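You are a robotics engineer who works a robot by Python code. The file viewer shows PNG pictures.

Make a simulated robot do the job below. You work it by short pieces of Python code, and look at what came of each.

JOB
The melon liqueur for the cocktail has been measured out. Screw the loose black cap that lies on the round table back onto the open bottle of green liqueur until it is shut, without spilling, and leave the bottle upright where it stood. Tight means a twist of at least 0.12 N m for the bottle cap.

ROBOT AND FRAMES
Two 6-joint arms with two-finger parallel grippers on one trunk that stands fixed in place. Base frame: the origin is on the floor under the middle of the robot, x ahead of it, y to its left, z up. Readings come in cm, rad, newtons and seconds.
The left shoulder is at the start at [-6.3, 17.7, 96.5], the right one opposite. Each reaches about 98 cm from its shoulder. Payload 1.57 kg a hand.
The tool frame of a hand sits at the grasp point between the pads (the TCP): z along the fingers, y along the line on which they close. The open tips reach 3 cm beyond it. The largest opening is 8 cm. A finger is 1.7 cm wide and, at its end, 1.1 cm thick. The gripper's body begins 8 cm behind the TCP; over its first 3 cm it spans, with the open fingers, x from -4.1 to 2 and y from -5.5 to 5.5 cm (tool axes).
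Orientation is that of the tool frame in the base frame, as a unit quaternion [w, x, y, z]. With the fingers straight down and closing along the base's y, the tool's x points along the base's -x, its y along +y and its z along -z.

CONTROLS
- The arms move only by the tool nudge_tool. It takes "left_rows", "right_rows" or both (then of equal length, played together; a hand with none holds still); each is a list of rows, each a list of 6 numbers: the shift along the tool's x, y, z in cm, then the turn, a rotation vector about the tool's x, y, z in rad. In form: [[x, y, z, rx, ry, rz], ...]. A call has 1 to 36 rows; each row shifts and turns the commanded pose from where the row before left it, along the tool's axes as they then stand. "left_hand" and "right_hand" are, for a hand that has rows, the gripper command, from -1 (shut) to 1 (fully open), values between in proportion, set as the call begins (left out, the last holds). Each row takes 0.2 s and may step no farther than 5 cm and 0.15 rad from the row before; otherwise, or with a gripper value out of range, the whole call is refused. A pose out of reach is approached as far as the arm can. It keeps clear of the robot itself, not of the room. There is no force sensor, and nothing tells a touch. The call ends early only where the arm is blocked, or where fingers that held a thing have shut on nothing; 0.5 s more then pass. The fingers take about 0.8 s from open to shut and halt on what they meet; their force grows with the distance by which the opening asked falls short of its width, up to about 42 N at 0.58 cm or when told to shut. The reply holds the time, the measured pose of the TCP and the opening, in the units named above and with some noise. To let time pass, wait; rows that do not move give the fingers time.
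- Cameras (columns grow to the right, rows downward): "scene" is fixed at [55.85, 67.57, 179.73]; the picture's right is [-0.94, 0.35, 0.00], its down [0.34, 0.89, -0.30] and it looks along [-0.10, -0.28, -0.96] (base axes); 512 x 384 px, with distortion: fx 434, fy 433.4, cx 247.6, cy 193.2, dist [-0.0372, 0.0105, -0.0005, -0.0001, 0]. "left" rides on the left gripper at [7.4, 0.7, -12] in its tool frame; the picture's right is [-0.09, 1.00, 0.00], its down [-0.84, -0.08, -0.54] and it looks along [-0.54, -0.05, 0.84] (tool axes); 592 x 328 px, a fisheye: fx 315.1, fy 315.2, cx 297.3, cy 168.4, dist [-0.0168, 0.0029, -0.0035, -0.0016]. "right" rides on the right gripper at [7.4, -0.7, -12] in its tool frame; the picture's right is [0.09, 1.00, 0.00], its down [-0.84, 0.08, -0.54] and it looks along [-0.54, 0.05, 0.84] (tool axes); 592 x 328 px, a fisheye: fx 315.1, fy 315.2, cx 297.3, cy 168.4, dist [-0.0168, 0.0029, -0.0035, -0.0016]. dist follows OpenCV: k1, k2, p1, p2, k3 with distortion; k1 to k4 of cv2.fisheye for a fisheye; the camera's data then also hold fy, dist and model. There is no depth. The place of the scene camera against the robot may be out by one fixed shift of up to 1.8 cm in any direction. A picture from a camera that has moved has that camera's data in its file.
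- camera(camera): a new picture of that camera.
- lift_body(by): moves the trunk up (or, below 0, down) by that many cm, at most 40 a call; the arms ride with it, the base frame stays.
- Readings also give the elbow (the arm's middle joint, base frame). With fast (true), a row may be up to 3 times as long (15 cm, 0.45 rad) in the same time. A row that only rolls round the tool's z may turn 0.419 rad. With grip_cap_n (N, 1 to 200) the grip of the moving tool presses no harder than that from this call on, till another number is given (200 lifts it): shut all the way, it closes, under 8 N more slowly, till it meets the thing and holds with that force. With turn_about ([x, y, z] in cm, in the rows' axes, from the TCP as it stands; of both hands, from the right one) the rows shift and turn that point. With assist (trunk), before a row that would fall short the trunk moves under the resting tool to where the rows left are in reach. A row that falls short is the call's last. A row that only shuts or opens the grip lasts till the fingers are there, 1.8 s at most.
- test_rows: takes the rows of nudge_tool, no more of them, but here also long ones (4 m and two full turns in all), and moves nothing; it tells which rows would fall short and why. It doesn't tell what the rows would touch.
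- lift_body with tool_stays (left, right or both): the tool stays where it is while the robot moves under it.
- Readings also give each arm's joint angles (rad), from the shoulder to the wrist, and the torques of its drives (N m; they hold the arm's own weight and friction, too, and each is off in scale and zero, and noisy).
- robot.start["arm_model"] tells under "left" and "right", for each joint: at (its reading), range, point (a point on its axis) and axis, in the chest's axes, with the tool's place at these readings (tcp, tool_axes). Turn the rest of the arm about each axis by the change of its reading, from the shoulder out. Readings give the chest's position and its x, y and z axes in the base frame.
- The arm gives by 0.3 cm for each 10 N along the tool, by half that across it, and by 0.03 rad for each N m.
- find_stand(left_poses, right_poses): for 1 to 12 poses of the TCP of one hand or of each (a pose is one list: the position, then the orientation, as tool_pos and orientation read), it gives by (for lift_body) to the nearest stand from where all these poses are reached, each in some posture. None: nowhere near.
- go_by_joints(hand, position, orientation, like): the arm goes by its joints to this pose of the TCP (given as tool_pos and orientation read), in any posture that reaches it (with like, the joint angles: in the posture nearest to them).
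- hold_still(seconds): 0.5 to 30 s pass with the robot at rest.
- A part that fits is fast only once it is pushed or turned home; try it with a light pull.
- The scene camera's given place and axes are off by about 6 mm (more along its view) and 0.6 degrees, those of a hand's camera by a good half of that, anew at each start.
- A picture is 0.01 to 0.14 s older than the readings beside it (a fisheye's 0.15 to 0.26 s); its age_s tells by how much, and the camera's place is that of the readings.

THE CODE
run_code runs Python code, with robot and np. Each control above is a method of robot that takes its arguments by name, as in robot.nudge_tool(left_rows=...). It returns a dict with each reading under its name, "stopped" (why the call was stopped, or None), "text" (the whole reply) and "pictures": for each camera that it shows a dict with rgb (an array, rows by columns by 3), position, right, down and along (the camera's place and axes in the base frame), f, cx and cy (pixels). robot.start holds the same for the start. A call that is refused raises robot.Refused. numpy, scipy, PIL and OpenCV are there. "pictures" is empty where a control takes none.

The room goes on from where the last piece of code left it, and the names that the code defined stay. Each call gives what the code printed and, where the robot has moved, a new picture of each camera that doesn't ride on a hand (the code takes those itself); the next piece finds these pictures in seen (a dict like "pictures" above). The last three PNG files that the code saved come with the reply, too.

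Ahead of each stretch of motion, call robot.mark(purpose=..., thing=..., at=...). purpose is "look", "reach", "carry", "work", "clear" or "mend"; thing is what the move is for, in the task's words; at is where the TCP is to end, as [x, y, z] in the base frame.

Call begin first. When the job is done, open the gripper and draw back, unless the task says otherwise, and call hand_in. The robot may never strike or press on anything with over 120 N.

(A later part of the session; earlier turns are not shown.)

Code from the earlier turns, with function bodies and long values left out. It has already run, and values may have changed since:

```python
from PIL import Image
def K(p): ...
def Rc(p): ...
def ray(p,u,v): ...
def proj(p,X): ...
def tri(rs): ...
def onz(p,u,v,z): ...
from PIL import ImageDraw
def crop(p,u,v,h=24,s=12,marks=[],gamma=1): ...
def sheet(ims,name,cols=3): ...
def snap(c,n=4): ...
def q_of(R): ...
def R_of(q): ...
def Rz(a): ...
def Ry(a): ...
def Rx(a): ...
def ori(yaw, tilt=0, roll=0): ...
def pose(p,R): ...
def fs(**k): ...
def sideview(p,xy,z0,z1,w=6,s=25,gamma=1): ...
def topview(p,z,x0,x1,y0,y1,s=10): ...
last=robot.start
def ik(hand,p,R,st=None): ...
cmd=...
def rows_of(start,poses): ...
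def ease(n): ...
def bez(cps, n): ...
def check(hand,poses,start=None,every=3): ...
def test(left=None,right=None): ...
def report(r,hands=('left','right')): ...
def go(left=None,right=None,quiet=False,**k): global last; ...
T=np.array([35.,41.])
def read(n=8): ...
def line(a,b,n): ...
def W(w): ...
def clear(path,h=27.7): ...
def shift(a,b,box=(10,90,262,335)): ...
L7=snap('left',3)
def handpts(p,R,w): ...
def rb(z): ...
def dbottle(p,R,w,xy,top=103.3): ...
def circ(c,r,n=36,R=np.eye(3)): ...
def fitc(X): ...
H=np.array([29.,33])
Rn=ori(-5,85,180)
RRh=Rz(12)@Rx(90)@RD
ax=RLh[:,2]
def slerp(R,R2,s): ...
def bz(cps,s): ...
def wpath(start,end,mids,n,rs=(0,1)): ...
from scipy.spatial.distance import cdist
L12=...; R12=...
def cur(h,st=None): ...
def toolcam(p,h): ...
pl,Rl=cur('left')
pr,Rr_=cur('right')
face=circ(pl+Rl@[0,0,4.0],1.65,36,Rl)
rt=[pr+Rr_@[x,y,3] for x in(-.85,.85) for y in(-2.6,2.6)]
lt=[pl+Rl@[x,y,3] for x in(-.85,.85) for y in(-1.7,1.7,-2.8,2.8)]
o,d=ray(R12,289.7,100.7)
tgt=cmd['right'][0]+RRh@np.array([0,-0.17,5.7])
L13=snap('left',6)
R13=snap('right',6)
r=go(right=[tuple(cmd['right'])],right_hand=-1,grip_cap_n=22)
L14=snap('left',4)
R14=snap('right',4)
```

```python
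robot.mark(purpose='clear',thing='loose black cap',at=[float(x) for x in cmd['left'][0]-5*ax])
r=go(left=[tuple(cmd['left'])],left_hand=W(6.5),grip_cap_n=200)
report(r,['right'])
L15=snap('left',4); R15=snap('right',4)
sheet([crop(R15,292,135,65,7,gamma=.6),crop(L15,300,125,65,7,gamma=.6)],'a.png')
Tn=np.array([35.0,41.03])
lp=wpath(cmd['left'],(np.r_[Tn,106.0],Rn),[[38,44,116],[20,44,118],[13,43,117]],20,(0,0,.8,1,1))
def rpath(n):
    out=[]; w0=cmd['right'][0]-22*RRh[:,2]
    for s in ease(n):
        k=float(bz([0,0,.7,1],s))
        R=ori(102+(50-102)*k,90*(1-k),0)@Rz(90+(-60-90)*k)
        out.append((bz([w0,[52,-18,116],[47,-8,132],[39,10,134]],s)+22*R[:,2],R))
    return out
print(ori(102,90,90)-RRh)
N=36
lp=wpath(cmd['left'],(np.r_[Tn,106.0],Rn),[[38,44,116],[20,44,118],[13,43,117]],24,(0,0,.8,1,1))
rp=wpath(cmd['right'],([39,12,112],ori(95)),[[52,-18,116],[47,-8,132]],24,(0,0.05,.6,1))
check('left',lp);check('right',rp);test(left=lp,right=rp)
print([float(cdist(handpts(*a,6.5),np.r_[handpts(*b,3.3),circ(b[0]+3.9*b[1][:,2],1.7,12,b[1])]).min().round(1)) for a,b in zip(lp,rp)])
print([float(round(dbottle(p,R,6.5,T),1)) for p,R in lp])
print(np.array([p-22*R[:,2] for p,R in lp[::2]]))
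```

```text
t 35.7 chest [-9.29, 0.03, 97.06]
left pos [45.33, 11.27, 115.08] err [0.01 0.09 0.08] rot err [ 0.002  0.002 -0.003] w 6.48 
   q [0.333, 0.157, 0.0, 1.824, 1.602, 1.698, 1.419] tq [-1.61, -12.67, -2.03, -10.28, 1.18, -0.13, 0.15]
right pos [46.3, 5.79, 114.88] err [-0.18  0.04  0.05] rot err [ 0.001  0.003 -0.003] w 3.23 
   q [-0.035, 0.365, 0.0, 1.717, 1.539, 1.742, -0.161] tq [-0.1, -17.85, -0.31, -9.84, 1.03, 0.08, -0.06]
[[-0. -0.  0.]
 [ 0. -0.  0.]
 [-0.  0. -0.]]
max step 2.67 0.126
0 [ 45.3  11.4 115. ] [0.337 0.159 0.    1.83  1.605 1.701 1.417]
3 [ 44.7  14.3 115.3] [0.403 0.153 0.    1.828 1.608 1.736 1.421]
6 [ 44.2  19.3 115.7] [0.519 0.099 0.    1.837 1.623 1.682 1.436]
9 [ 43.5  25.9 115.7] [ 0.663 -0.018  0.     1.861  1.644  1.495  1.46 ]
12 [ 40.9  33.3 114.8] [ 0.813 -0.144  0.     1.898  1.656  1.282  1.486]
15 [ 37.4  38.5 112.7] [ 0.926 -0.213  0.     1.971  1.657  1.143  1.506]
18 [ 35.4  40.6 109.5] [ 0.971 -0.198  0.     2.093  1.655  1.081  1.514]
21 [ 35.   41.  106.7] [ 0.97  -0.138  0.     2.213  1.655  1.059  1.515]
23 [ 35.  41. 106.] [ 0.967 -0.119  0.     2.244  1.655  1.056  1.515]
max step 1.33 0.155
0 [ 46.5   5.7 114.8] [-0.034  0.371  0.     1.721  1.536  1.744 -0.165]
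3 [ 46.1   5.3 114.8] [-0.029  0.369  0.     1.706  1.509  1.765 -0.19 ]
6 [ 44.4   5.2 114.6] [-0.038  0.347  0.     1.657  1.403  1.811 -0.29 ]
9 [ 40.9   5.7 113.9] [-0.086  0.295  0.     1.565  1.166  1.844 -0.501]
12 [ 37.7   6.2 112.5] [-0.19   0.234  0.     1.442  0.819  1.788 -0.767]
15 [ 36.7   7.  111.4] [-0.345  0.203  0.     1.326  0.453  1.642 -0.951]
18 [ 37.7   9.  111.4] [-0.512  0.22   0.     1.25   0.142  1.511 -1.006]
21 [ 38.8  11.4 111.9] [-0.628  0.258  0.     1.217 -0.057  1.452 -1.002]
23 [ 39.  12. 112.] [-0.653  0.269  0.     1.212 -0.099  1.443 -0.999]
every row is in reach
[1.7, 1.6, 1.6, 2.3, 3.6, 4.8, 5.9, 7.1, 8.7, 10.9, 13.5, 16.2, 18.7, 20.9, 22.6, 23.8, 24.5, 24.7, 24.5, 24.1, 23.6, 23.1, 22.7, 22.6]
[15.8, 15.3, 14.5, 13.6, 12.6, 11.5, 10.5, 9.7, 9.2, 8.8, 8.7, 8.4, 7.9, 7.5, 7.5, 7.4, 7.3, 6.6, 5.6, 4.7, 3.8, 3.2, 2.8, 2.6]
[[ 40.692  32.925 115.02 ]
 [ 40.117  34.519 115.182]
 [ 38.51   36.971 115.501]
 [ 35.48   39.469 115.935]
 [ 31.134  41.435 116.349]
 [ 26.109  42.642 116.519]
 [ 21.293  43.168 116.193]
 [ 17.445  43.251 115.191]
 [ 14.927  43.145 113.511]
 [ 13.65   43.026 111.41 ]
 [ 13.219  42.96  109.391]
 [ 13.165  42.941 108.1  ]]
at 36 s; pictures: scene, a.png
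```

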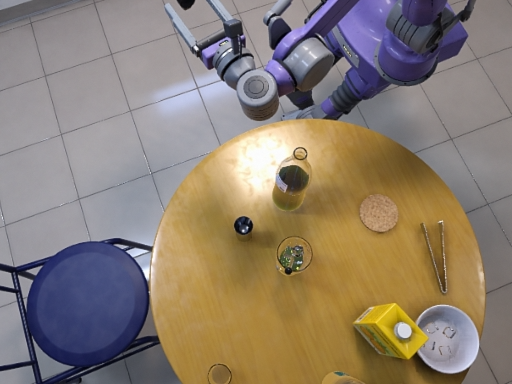

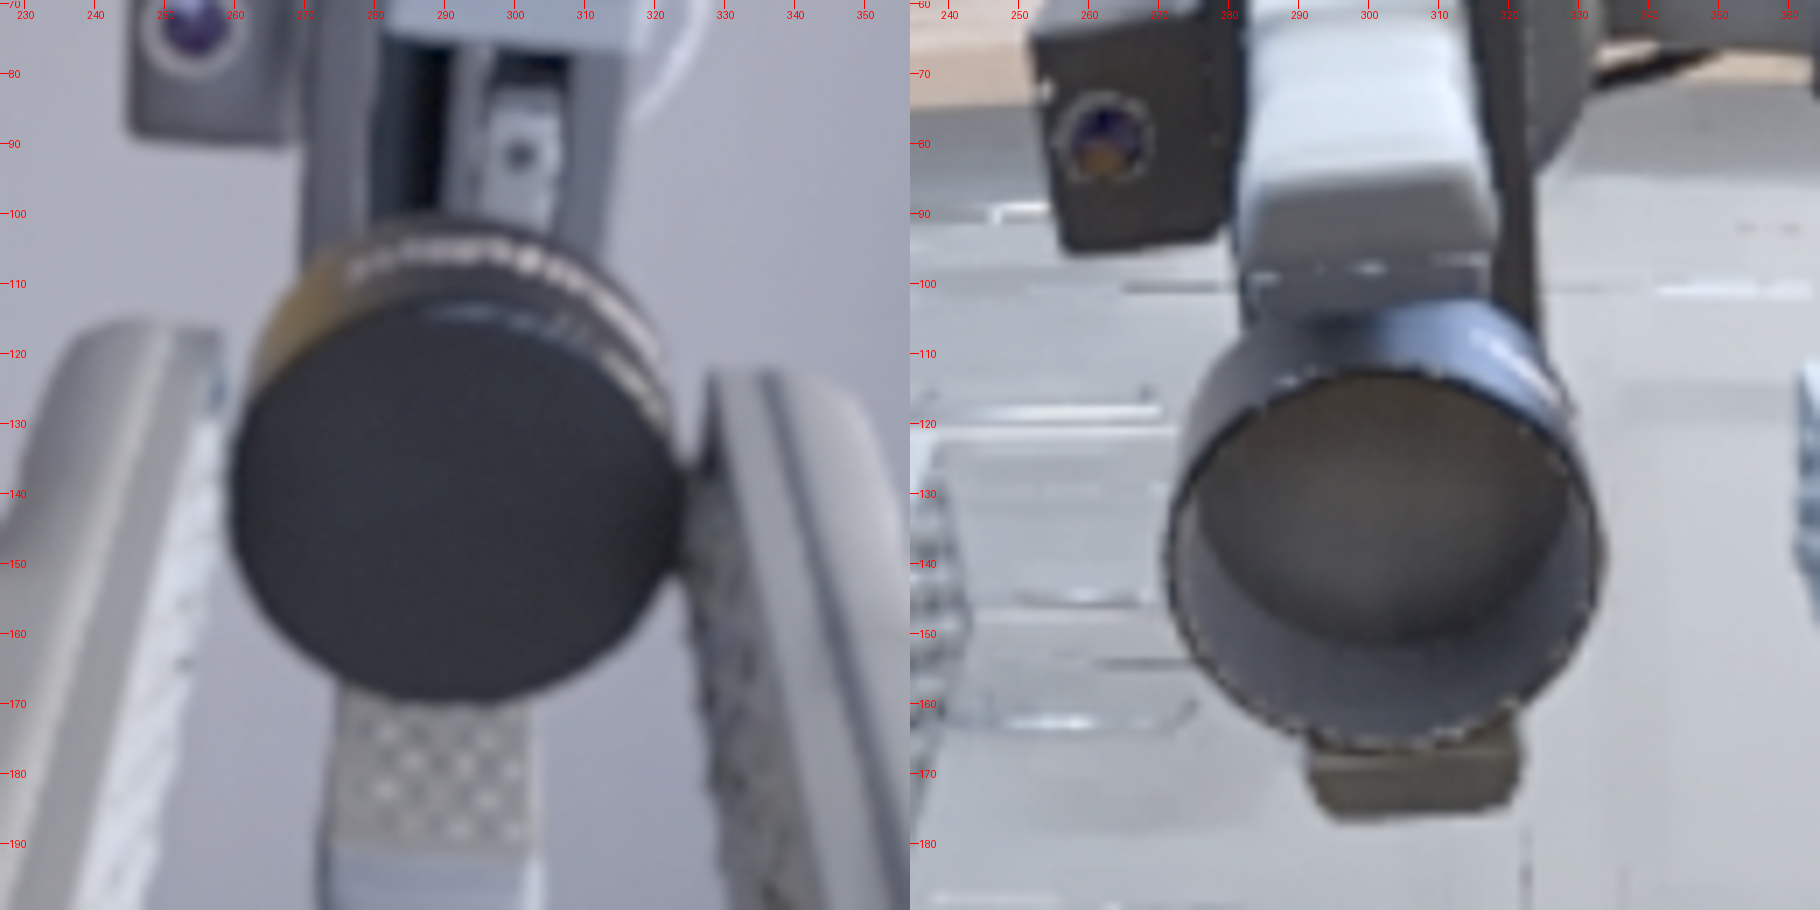

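```python
lp=wpath(cmd['left'],(np.r_[Tn,105.0],Rn),[[38,44,116],[20,44,118],[13,43,117]],26,(0,0,.8,1,1))
rp=wpath(cmd['right'],([39,12,112],ori(95)),[[54,-18,116],[49,-7,132]],26,(0,0.05,.6,1))
check('left',lp,every=30);check('right',rp,every=4)
robot.mark(purpose='reach',thing='open bottle of green liqueur',at=[35.0,41.03,100.0])
r=go(left=lp,right=rp)
L16=snap('left',6); S16=snap('scene',4)
sheet([crop(L16,300,175,100,5,proj(L16,circ(np.r_[Tn,103.05],1.3)),gamma=.8),crop(S16,305,160,40,10)],'a.png')
```

```text
max step 2.47 0.116
0 [ 45.3  11.4 115. ] [0.337 0.159 0.    1.83  1.605 1.7   1.417]
25 [ 35.  41. 105.] [ 0.963 -0.09   0.     2.289  1.656  1.051  1.515]
max step 1.18 0.143
0 [ 46.5   5.7 114.8] [-0.034  0.371  0.     1.72   1.536  1.744 -0.165]
4 [ 46.5   5.3 114.8] [-0.029  0.382  0.     1.691  1.496  1.773 -0.203]
8 [ 44.2   5.6 114.4] [-0.055  0.363  0.     1.603  1.317  1.83  -0.368]
12 [ 40.1   6.4 113. ] [-0.151  0.301  0.     1.463  0.942  1.818 -0.679]
16 [ 37.9   7.3 111.5] [-0.328  0.246  0.     1.32   0.489  1.658 -0.938]
20 [ 38.4   9.6 111.5] [-0.529  0.244  0.     1.235  0.109  1.499 -1.009]
24 [ 39.   11.9 112. ] [-0.647  0.267  0.     1.212 -0.089  1.445 -1.   ]
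25 [ 39.  12. 112.] [-0.653  0.269  0.     1.212 -0.099  1.443 -0.999]
t 41.3 chest [-9.3, 0.02, 97.05]
left pos [34.98, 41.21, 105.23] err [-0.02  0.18  0.23] rot err [-0.001  0.003 -0.006] w 6.48 
   q [0.969, -0.099, 0.0, 2.267, 1.649, 1.061, 1.518] tq [-0.42, -6.89, -1.79, -9.42, 0.94, -0.12, 0.18]
right pos [38.97, 12.13, 112.12] err [-0.03  0.13  0.12] rot err [ 0.006  0.    -0.001] w 3.23 
   q [-0.654, 0.271, 0.0, 1.203, -0.094, 1.442, -0.997] tq [-0.96, -16.43, -0.44, -9.83, 0.06, -0.04, -0.09]
at 41 s; pictures: scene, a.png
```

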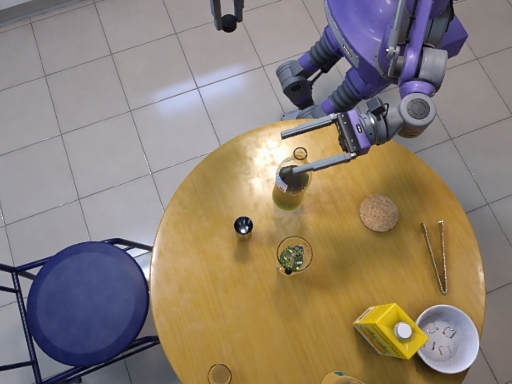

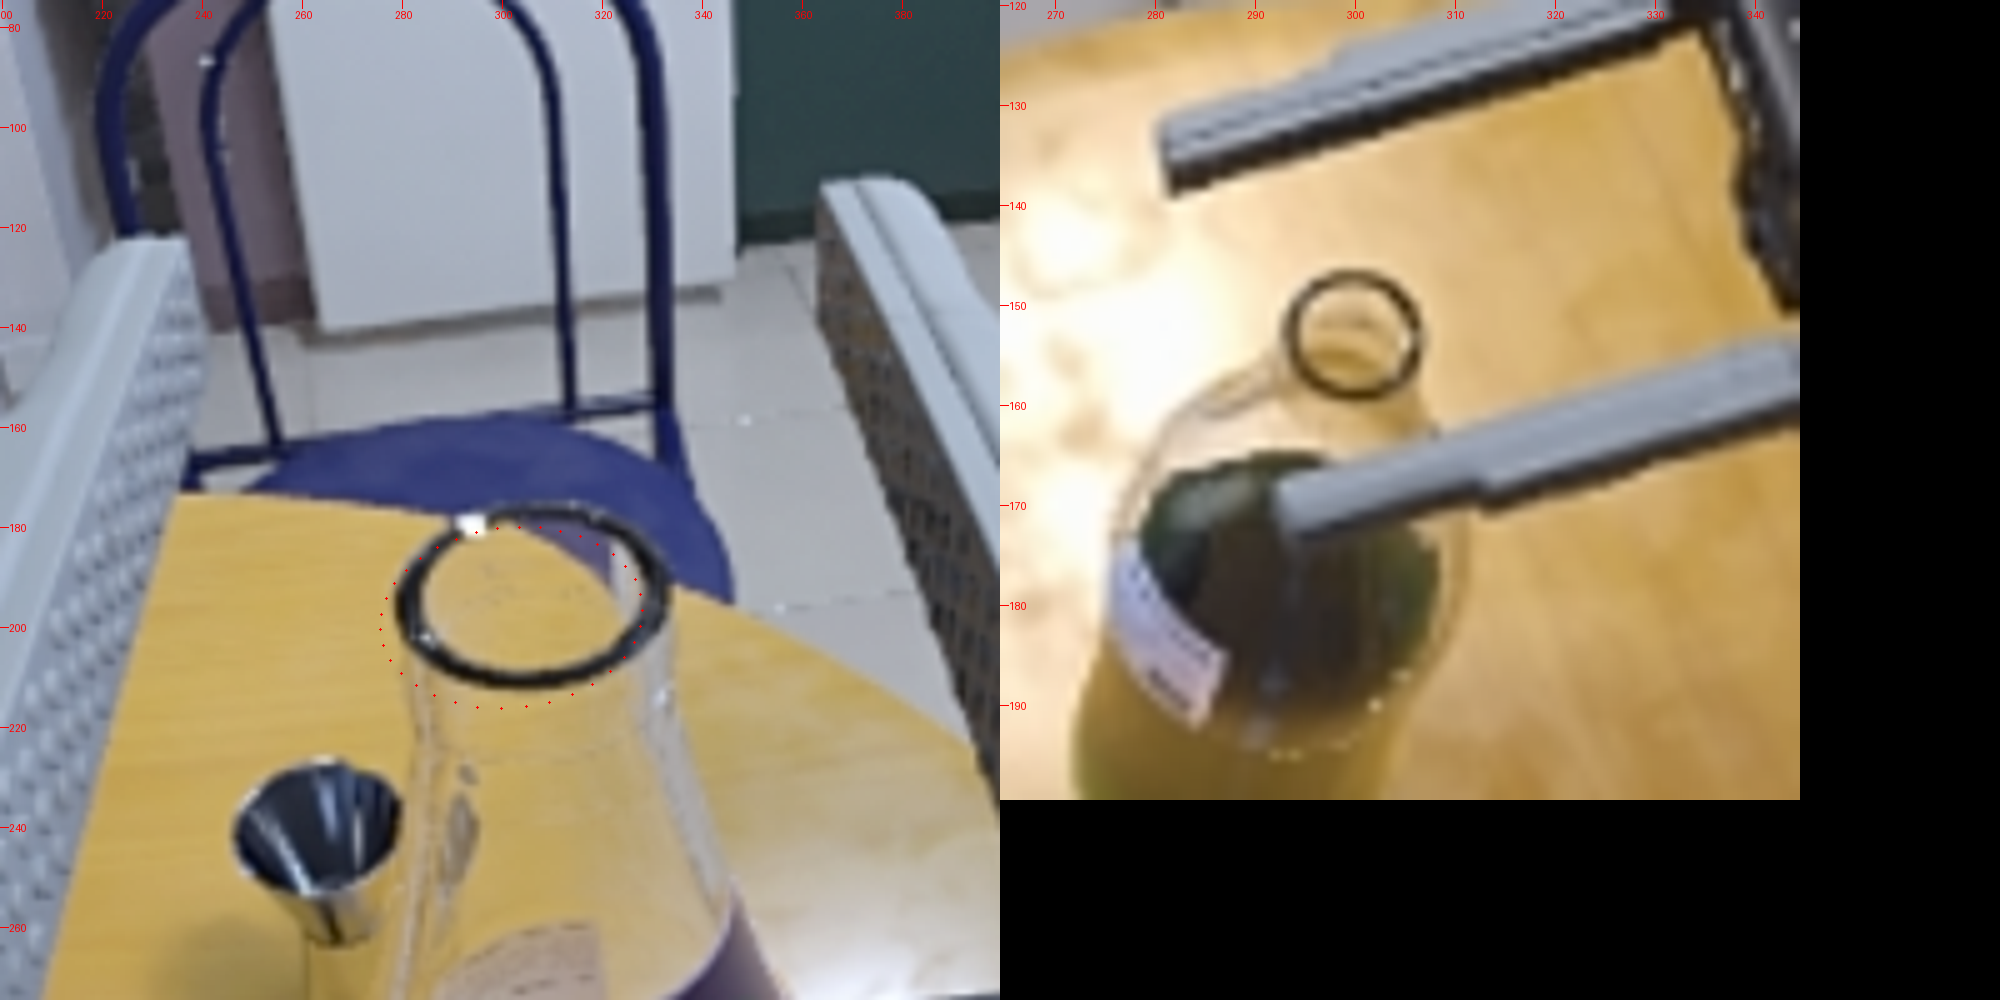

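```python
print(tri([ray(L16,306,193),ray(L7,303.5,198.3)]))
Gn=np.array([35.08,40.85,99.95])
r=go(left=line(cmd['left'],(Gn,Rn),6),left_hand=W(5))
L17=snap('left',4)
r=go(left=[tuple(cmd['left'])],left_hand=-1)
L18=snap('left',6); st18=last
sheet([crop(L17,300,165,100,4,proj(L17,circ(np.r_[Tn,103.05],1.3)),gamma=.8),crop(L18,300,165,100,4,proj(L18,circ(np.r_[Tn,103.05],1.3)),gamma=.8)],'a.png')
```

```text
(array([ 34.856,  40.905, 103.208]), [0.18, 0.18])
t 42.9 chest [-9.29, 0.04, 97.06]
left pos [35.07, 40.91, 100.15] err [-0.01  0.06  0.2 ] rot err [-0.002  0.002  0.004] w 5.0 
   q [0.939, 0.063, 0.0, 2.503, 1.653, 1.023, 1.517] tq [-0.49, -8.24, -1.79, -7.72, 0.93, -0.14, 0.17]
t 43.9 chest [-9.3, 0.03, 97.06]
left pos [35.0, 40.91, 100.12] err [-0.08  0.06  0.17] rot err [-0.005  0.004  0.007] w 3.55 
   q [0.939, 0.065, 0.0, 2.503, 1.653, 1.025, 1.52] tq [-1.45, -8.04, -1.82, -6.31, 0.09, 0.07, 0.05]
at 44 s; pictures: scene, a.png
```

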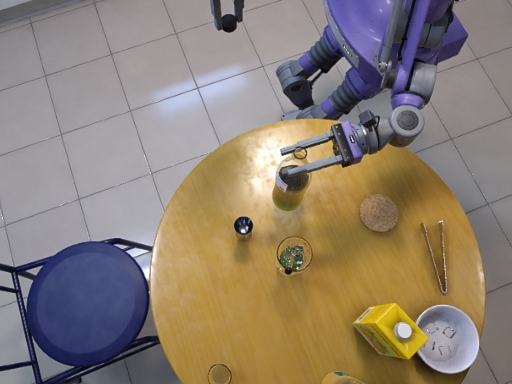

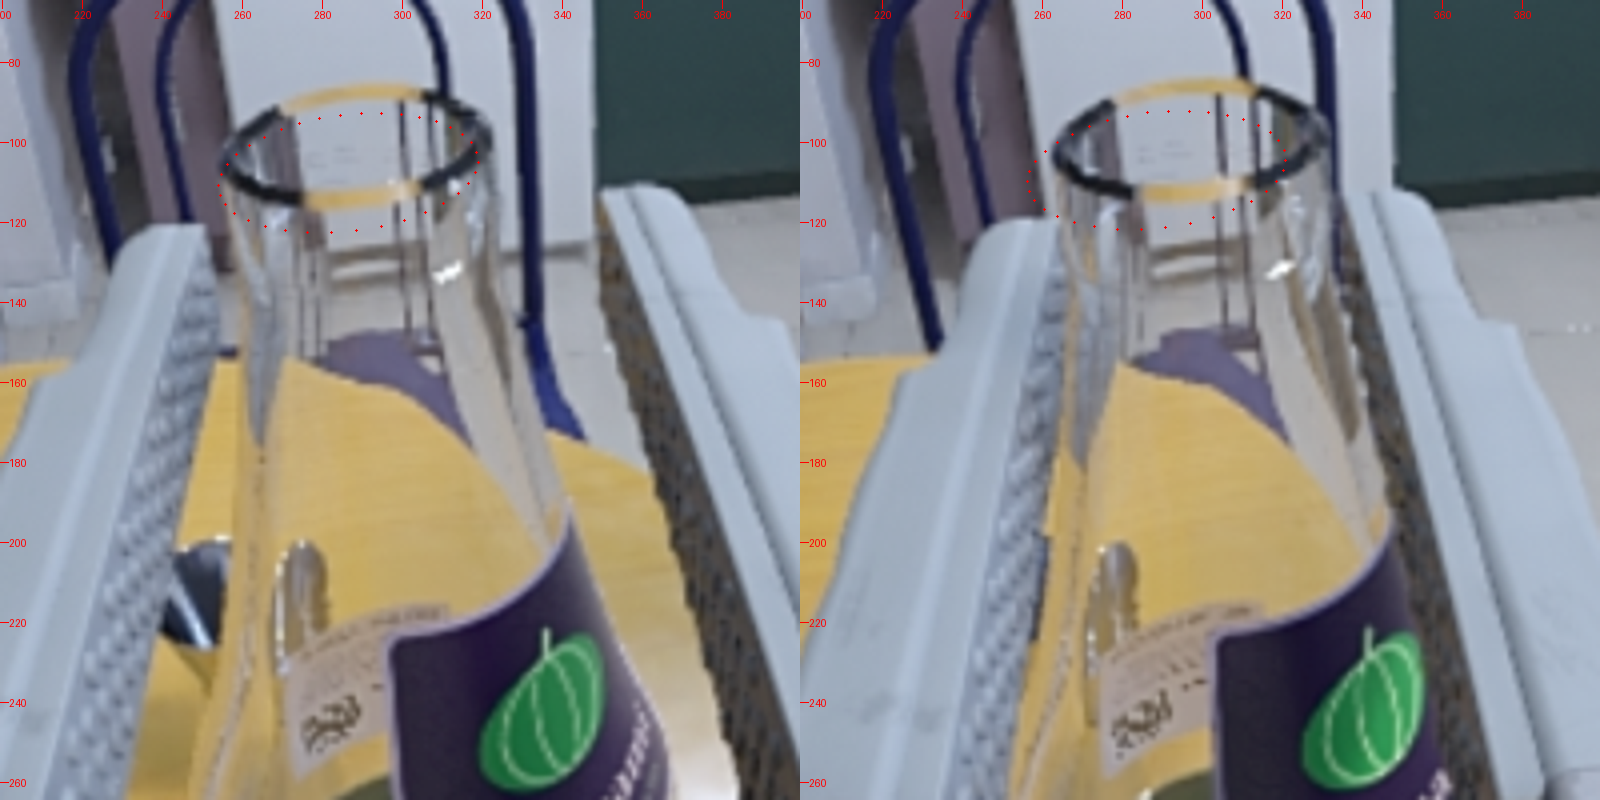

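```python
n=24
lp=bez([np.r_[Gn,-5,85,180],np.r_[Gn+[0,0,2.6],-5,85,180],np.r_[H,102.8,-25,85,180],np.r_[H,101.3,-25,85,180],np.r_[H,99.75,-25,85,180]],n)
lp=bez([np.r_[Gn,-5,85,180],np.r_[Gn+[0,0,1.5],-5,85,180],np.r_[Gn+[0,0,2],-5,85,180],np.r_[H,102,-25,85,180],np.r_[H,101.3,-25,85,180],np.r_[H,99.72,-25,85,180]],n)
rp=bez([[39,12,112,95,0,0],[35,18,112,137,0,0],[29.5,31,112,180,0,0],np.r_[H,108.5,222,0,0]],n)
check('left',lp,every=4);check('right',rp,every=4);test(left=lp,right=rp)
print([float(cdist(handpts(*a,3.6),np.r_[handpts(*b,3.3),circ(b[0]+3.9*b[1][:,2],1.7,12,b[1])]).min().round(1)) for a,b in zip(lp,rp)])
robot.mark(purpose='carry',thing='open bottle of green liqueur and loose black cap',at=[29,33,108.5])
r=go(left=lp,right=rp)
L19=snap('left',6); R19=snap('right',6); st19=last
print(shift(L18,L19,(195,260,300,345)))
Image.fromarray(L19['rgb']).resize((1776,984),Image.BICUBIC).save('a.png')
sheet([crop(R19,292,125,80,6,gamma=.7)],'b.png')
```

```text
max step 1.15 0.04
0 [ 35.1  40.8 100. ] [0.936 0.081 0.    2.523 1.657 1.025 1.512]
4 [ 35.   40.8 100.7] [0.94  0.054 0.    2.491 1.656 1.033 1.512]
8 [ 34.   39.4 101.5] [0.966 0.014 0.    2.461 1.651 1.119 1.511]
12 [ 31.3  36.  101.6] [ 1.015 -0.015  0.     2.468  1.64   1.318  1.506]
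16 [ 29.4  33.5 101. ] [ 1.041 -0.004  0.     2.51   1.632  1.454  1.499]
20 [ 29.  33. 100.] [1.04  0.033 0.    2.562 1.63  1.476 1.497]
23 [29.  33.  99.7] [1.039 0.048 0.    2.58  1.63  1.474 1.497]
max step 1.78 0.139
0 [ 38.9  12.1 112. ] [-0.655  0.269  0.     1.212 -0.099  1.443 -1.008]
4 [ 37.6  14.3 112. ] [-0.706  0.278  0.     1.217 -0.105  1.448 -1.192]
8 [ 35.   19.2 111.9] [-0.815  0.325  0.     1.218 -0.118  1.46  -1.537]
12 [ 32.   25.6 111.4] [-0.934  0.422  0.     1.21  -0.13   1.475 -1.964]
16 [ 29.9  30.5 110.2] [-1.013  0.524  0.     1.206 -0.137  1.486 -2.401]
20 [ 29.1  32.7 108.9] [-1.041  0.569  0.     1.227 -0.14   1.49  -2.733]
23 [ 29.   33.  108.5] [-1.044  0.574  0.     1.239 -0.14   1.49  -2.825]
every row is in reach
[24.9, 24.6, 24.1, 23.5, 22.5, 21.3, 19.7, 17.7, 15.5, 13.2, 10.9, 8.9, 7.2, 5.8, 5.0, 4.7, 4.5, 4.3, 4.2, 4.2, 4.1, 4.0, 4.0, 4.0]
t 49.2 chest [-9.29, 0.01, 97.06]
left pos [28.88, 33.13, 100.23] err [-0.12  0.13  0.51] rot err [-0.001 -0.003  0.004] w 3.55 
   q [1.047, 0.023, 0.0, 2.55, 1.634, 1.478, 1.497] tq [-0.75, -6.77, -1.89, -5.0, -0.5, 0.09, 0.16]
right pos [28.88, 33.17, 108.69] err [-0.12  0.17  0.19] rot err [ 0.002  0.001 -0.001] w 3.23 
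   q [-1.047, 0.574, 0.0, 1.23, -0.14, 1.487, -2.82] tq [-2.55, -20.2, -0.78, -9.85, 0.01, -0.12, -0.05]
(0, 0, 0.9418305158615112)
at 49 s; pictures: scene, a.png, b.png
```

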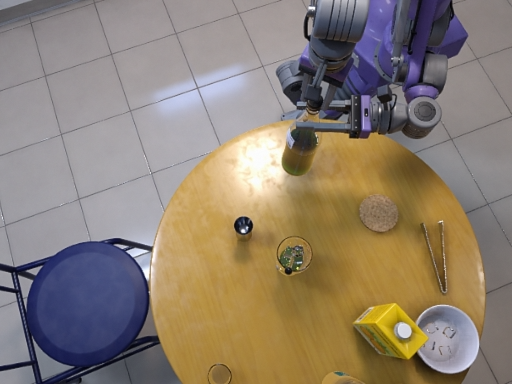

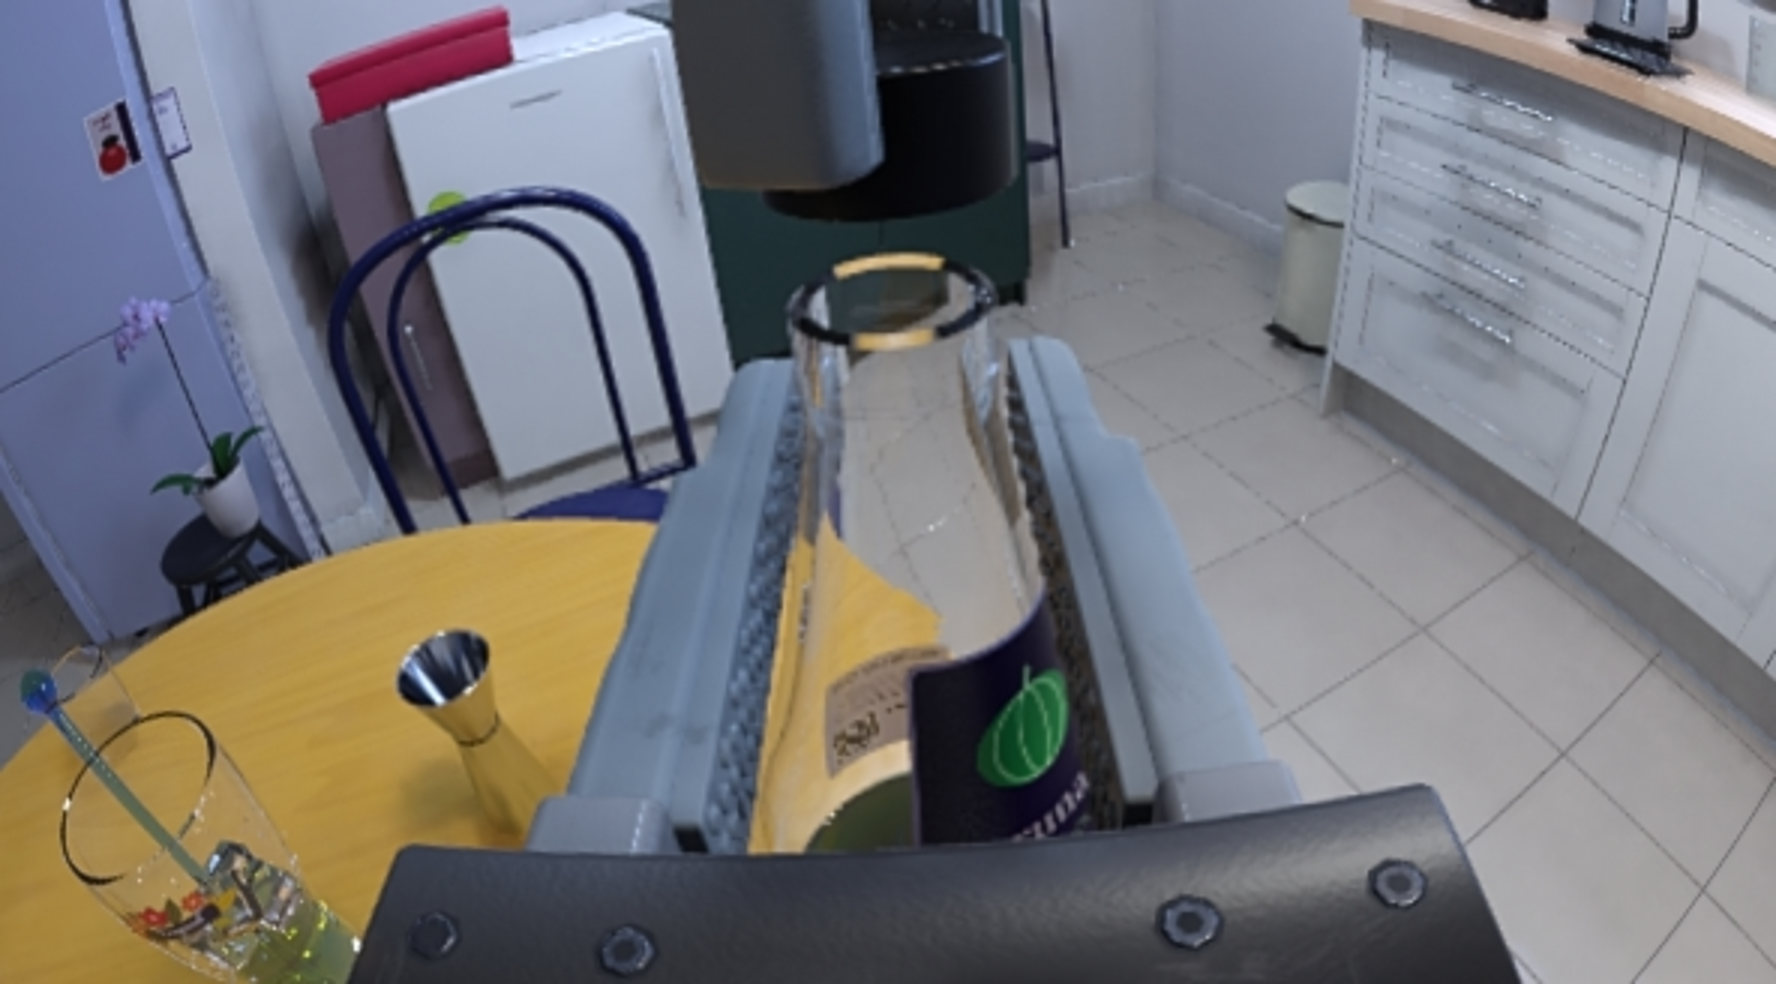

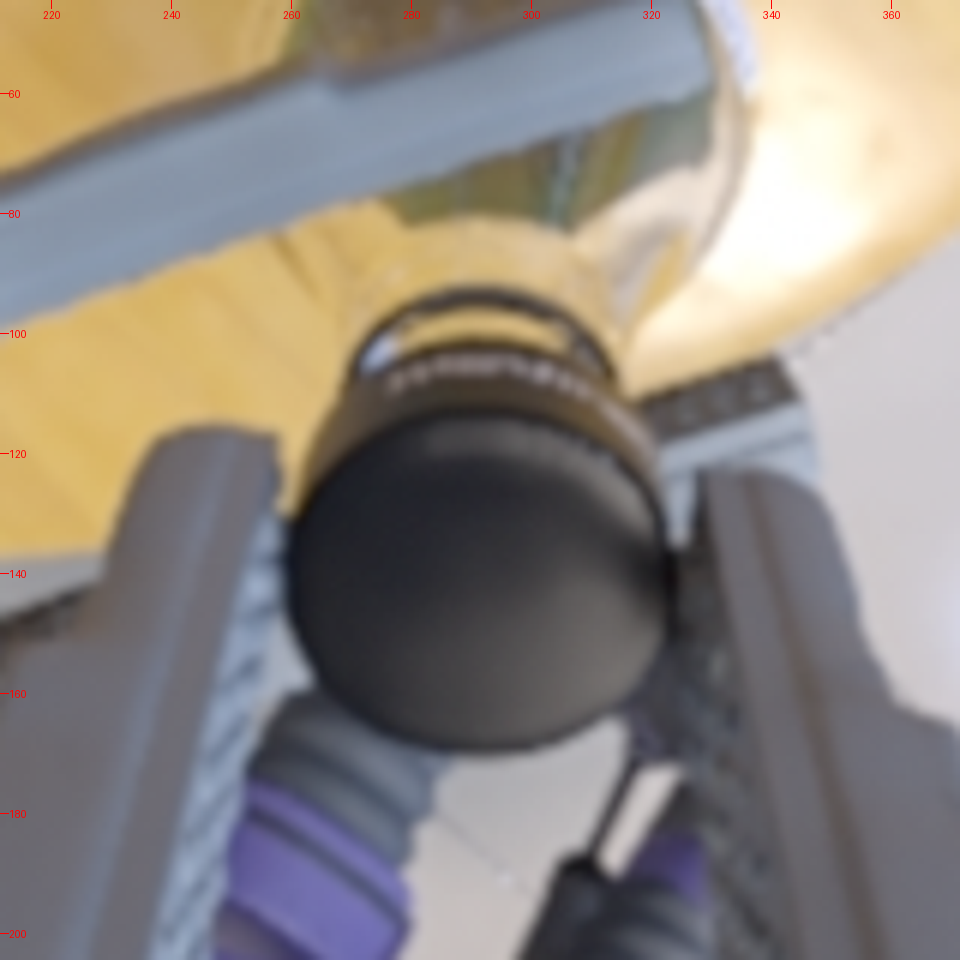

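```python
A=np.array([28.9,33.15])
def svr(p,xy,z0,z1,w=3,s=120,gamma=.6):
    im=sideview(p,xy,z0,z1,w,s,gamma); d=ImageDraw.Draw(im)
    for k in np.arange(-2,2.1,.5):
        for z in np.arange(z0,z1,.5): x=(k+w)*s;y=(z1-z)*s; d.ellipse([x-1,y-1,x+1,y+1],fill='red')
    return im
sheet([svr(L19,A,100,108),svr(R19,A,99,110,s=100)],'a.png')
sheet([crop(L19,297,65,62,8,gamma=.5)],'b.png')
```

```text
at 49 s; pictures: a.png, b.png
```

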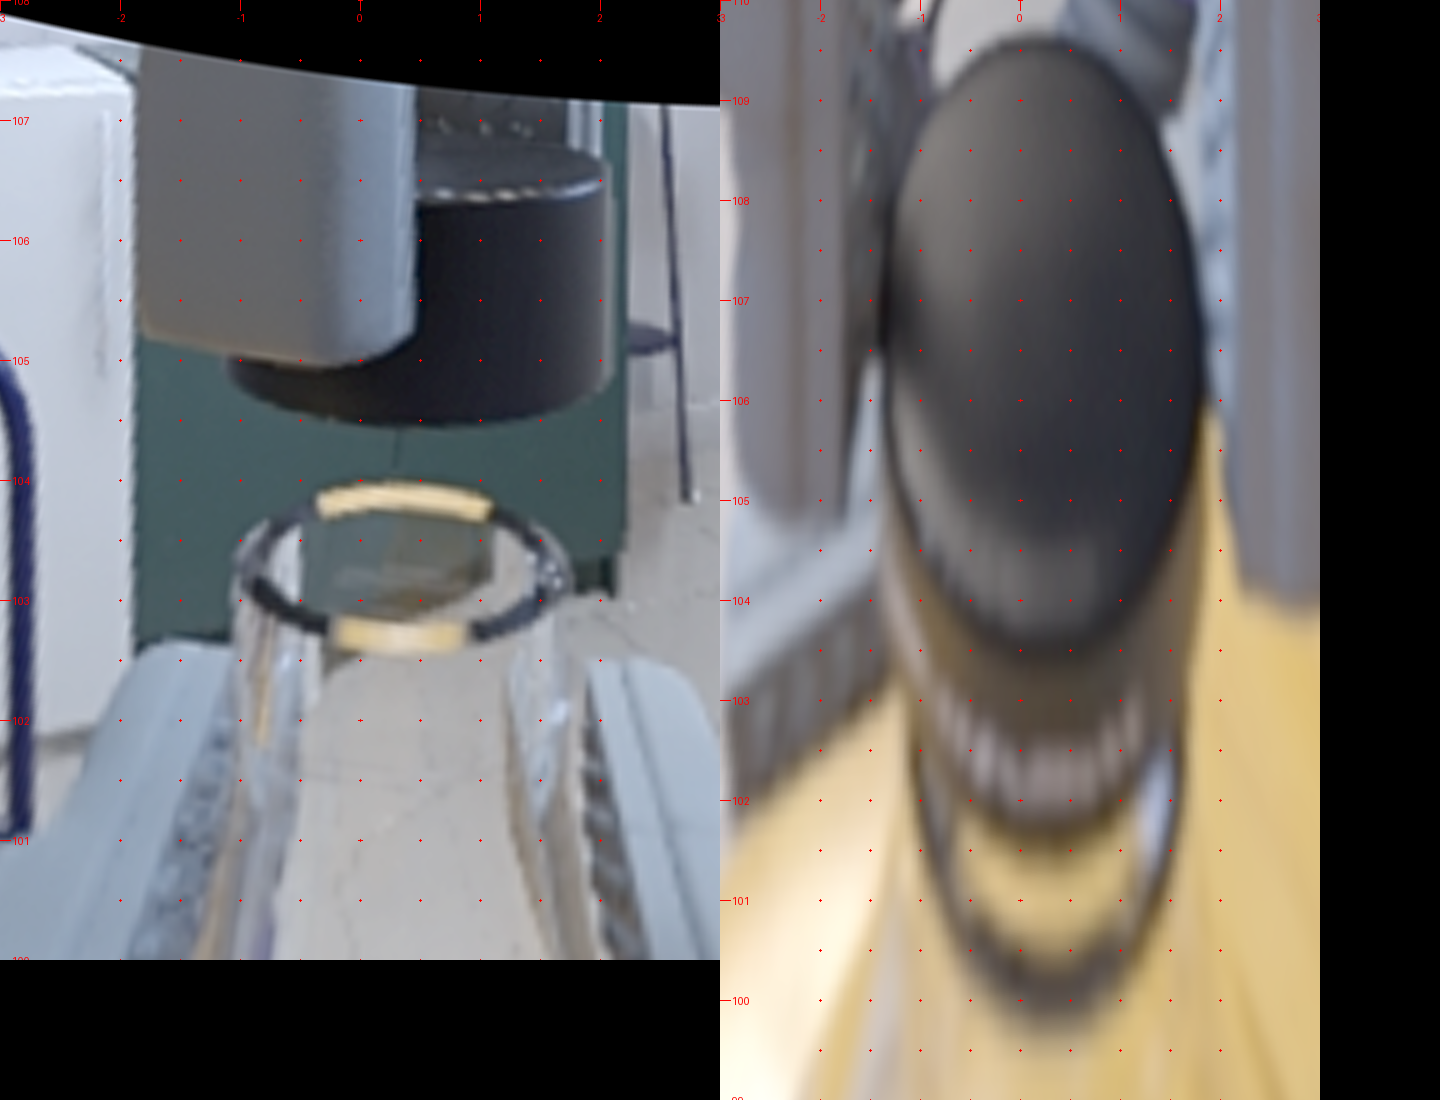

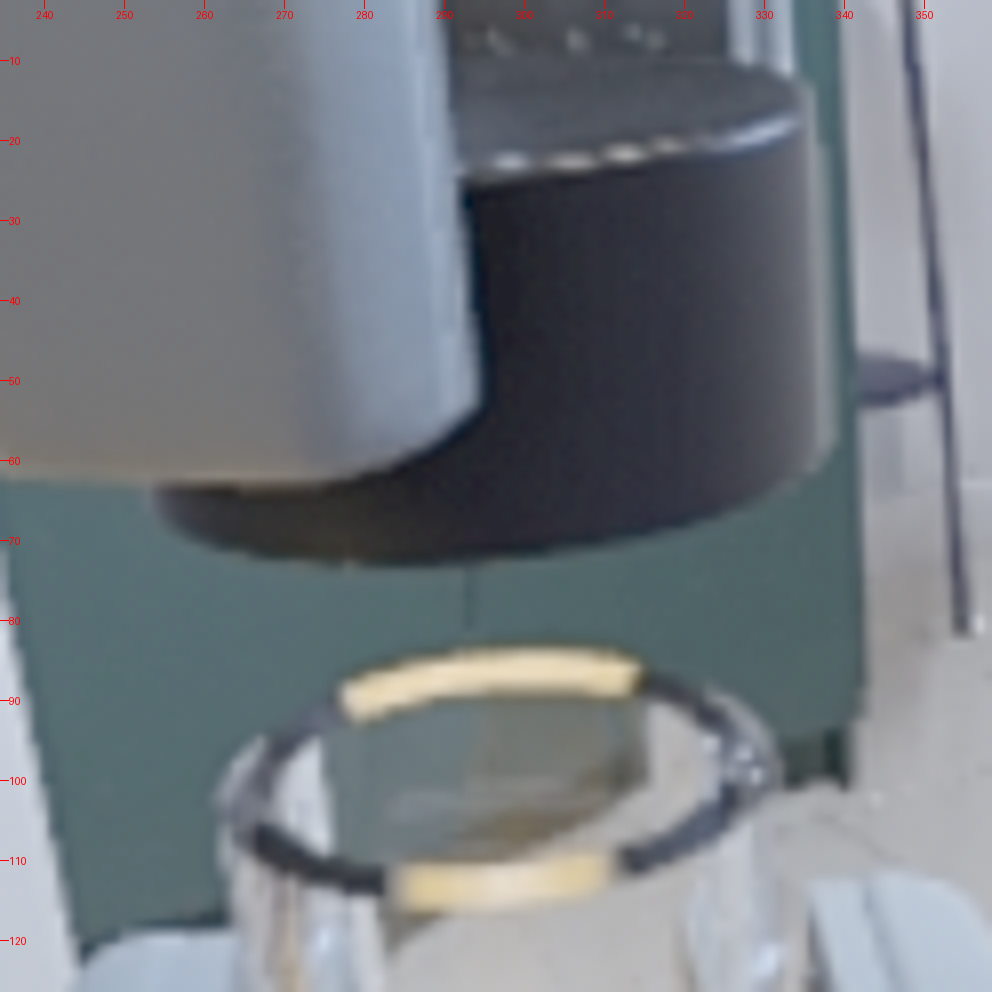

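```python
c0=cmd['right'][0].copy(); Rs=cmd['right'][1]
Hc=c0[:2]+[0.05,0.16]
robot.mark(purpose='carry',thing='loose black cap',at=[float(Hc[0]),float(Hc[1]),105.7])
path=[(np.r_[Hc,c0[2]-d],Rs) for d in (0.3,0.8,1.3,1.7,2.0,2.3,2.55,2.7)]
r=go(right=path); report(r,['left'])
L20=snap('left',4); R20=snap('right',4)
sheet([svr(L20,A,100,108),crop(R20,292,125,80,6,gamma=.7)],'a.png')
```

```text
t 51.0 chest [-9.28, 0.02, 97.06]
right pos [28.9, 33.2, 105.98] err [-0.15  0.04  0.18] rot err [ 0.    -0.006 -0.003] w 3.25 
   q [-1.044, 0.553, 0.0, 1.33, -0.145, 1.485, -2.822] tq [-3.74, -19.59, -0.55, -9.63, 0.5, -0.11, -0.05]
left pos [28.87, 33.15, 100.23] err [-0.13  0.15  0.51] rot err [-0.001 -0.005  0.007] w 3.55 
   q [1.047, 0.023, 0.0, 2.55, 1.635, 1.478, 1.497] tq [-0.76, -6.35, -1.78, -5.15, -0.25, 0.17, 0.12]
at 51 s; pictures: scene, a.png
```

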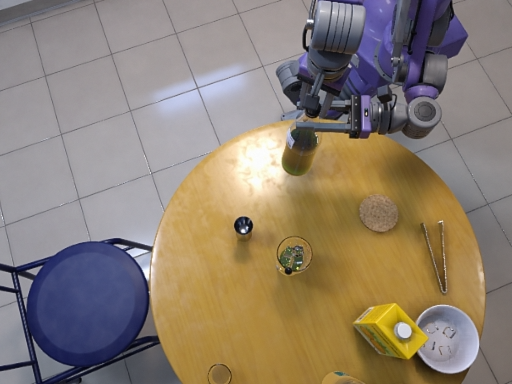

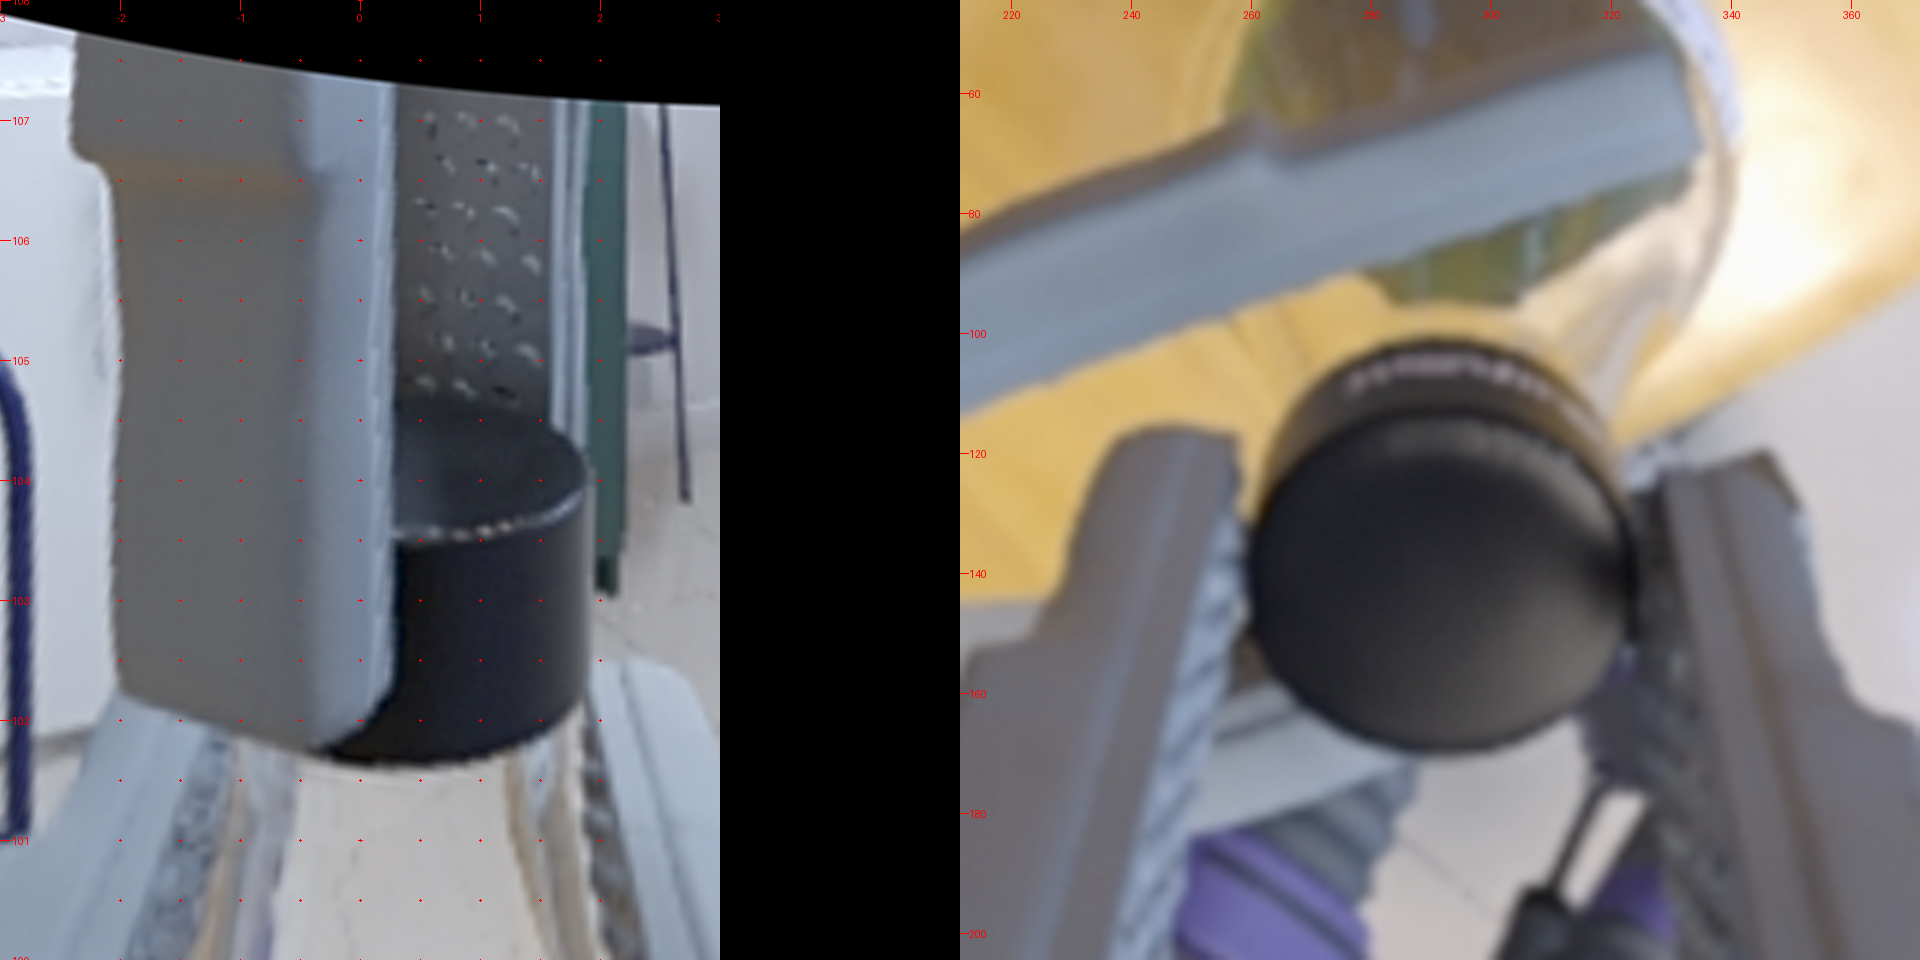

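```python
Hc=Hc+[0.04,-0.04]
robot.mark(purpose='work',thing='black cap on the bottle',at=[float(Hc[0]),float(Hc[1]),105.2])
z0=cmd['right'][0][2]
path=[(np.r_[Hc,z0-0.12],Rs),(np.r_[Hc,z0-0.22],Rs)]
path+=[(np.r_[Hc,z0-0.22-0.15*s],ori(222-180*s)) for s in ease(16)]
print(np.array(rows_of(cmd['right'],path))[8:11])
try:
    r=go(right=path)
except robot.Refused as e:
    print(e)
    path=path[:2]+[(np.r_[Hc,z0-0.22-0.15*s],ori(222-180*s)) for s in np.arange(1,23)/22]
    r=go(right=path)
report(r,['left'])
L21=snap('left',4); R21=snap('right',4)
print(shift(L19,L21,(195,260,300,345)))
sheet([svr(L21,A,100,108),crop(R21,292,125,80,6,gamma=.7)],'a.png')
```

```text
[[0.    0.    0.014 0.    0.    0.284]
 [0.    0.    0.014 0.    0.    0.293]
 [0.    0.    0.014 0.    0.    0.293]]
t 54.9 chest [-9.29, -0.0, 97.06]
right pos [28.89, 33.18, 105.91] err [-0.2   0.06  0.48] rot err [-0.001 -0.003  0.003] w 3.22 
   q [-1.042, 0.552, 0.0, 1.337, -0.143, 1.487, 0.312] tq [-2.72, -17.79, -0.71, -8.48, 0.28, -0.38, -0.06]
left pos [29.01, 33.12, 100.35] err [0.01 0.12 0.63] rot err [-0.004 -0.002  0.004] w 3.55 
   q [1.045, 0.024, 0.0, 2.548, 1.634, 1.477, 1.501] tq [-1.36, -7.23, -1.92, -4.46, -0.14, 0.49, 0.07]
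(0, 0, 0.9996026158332825)
at 55 s; pictures: scene, a.png
```

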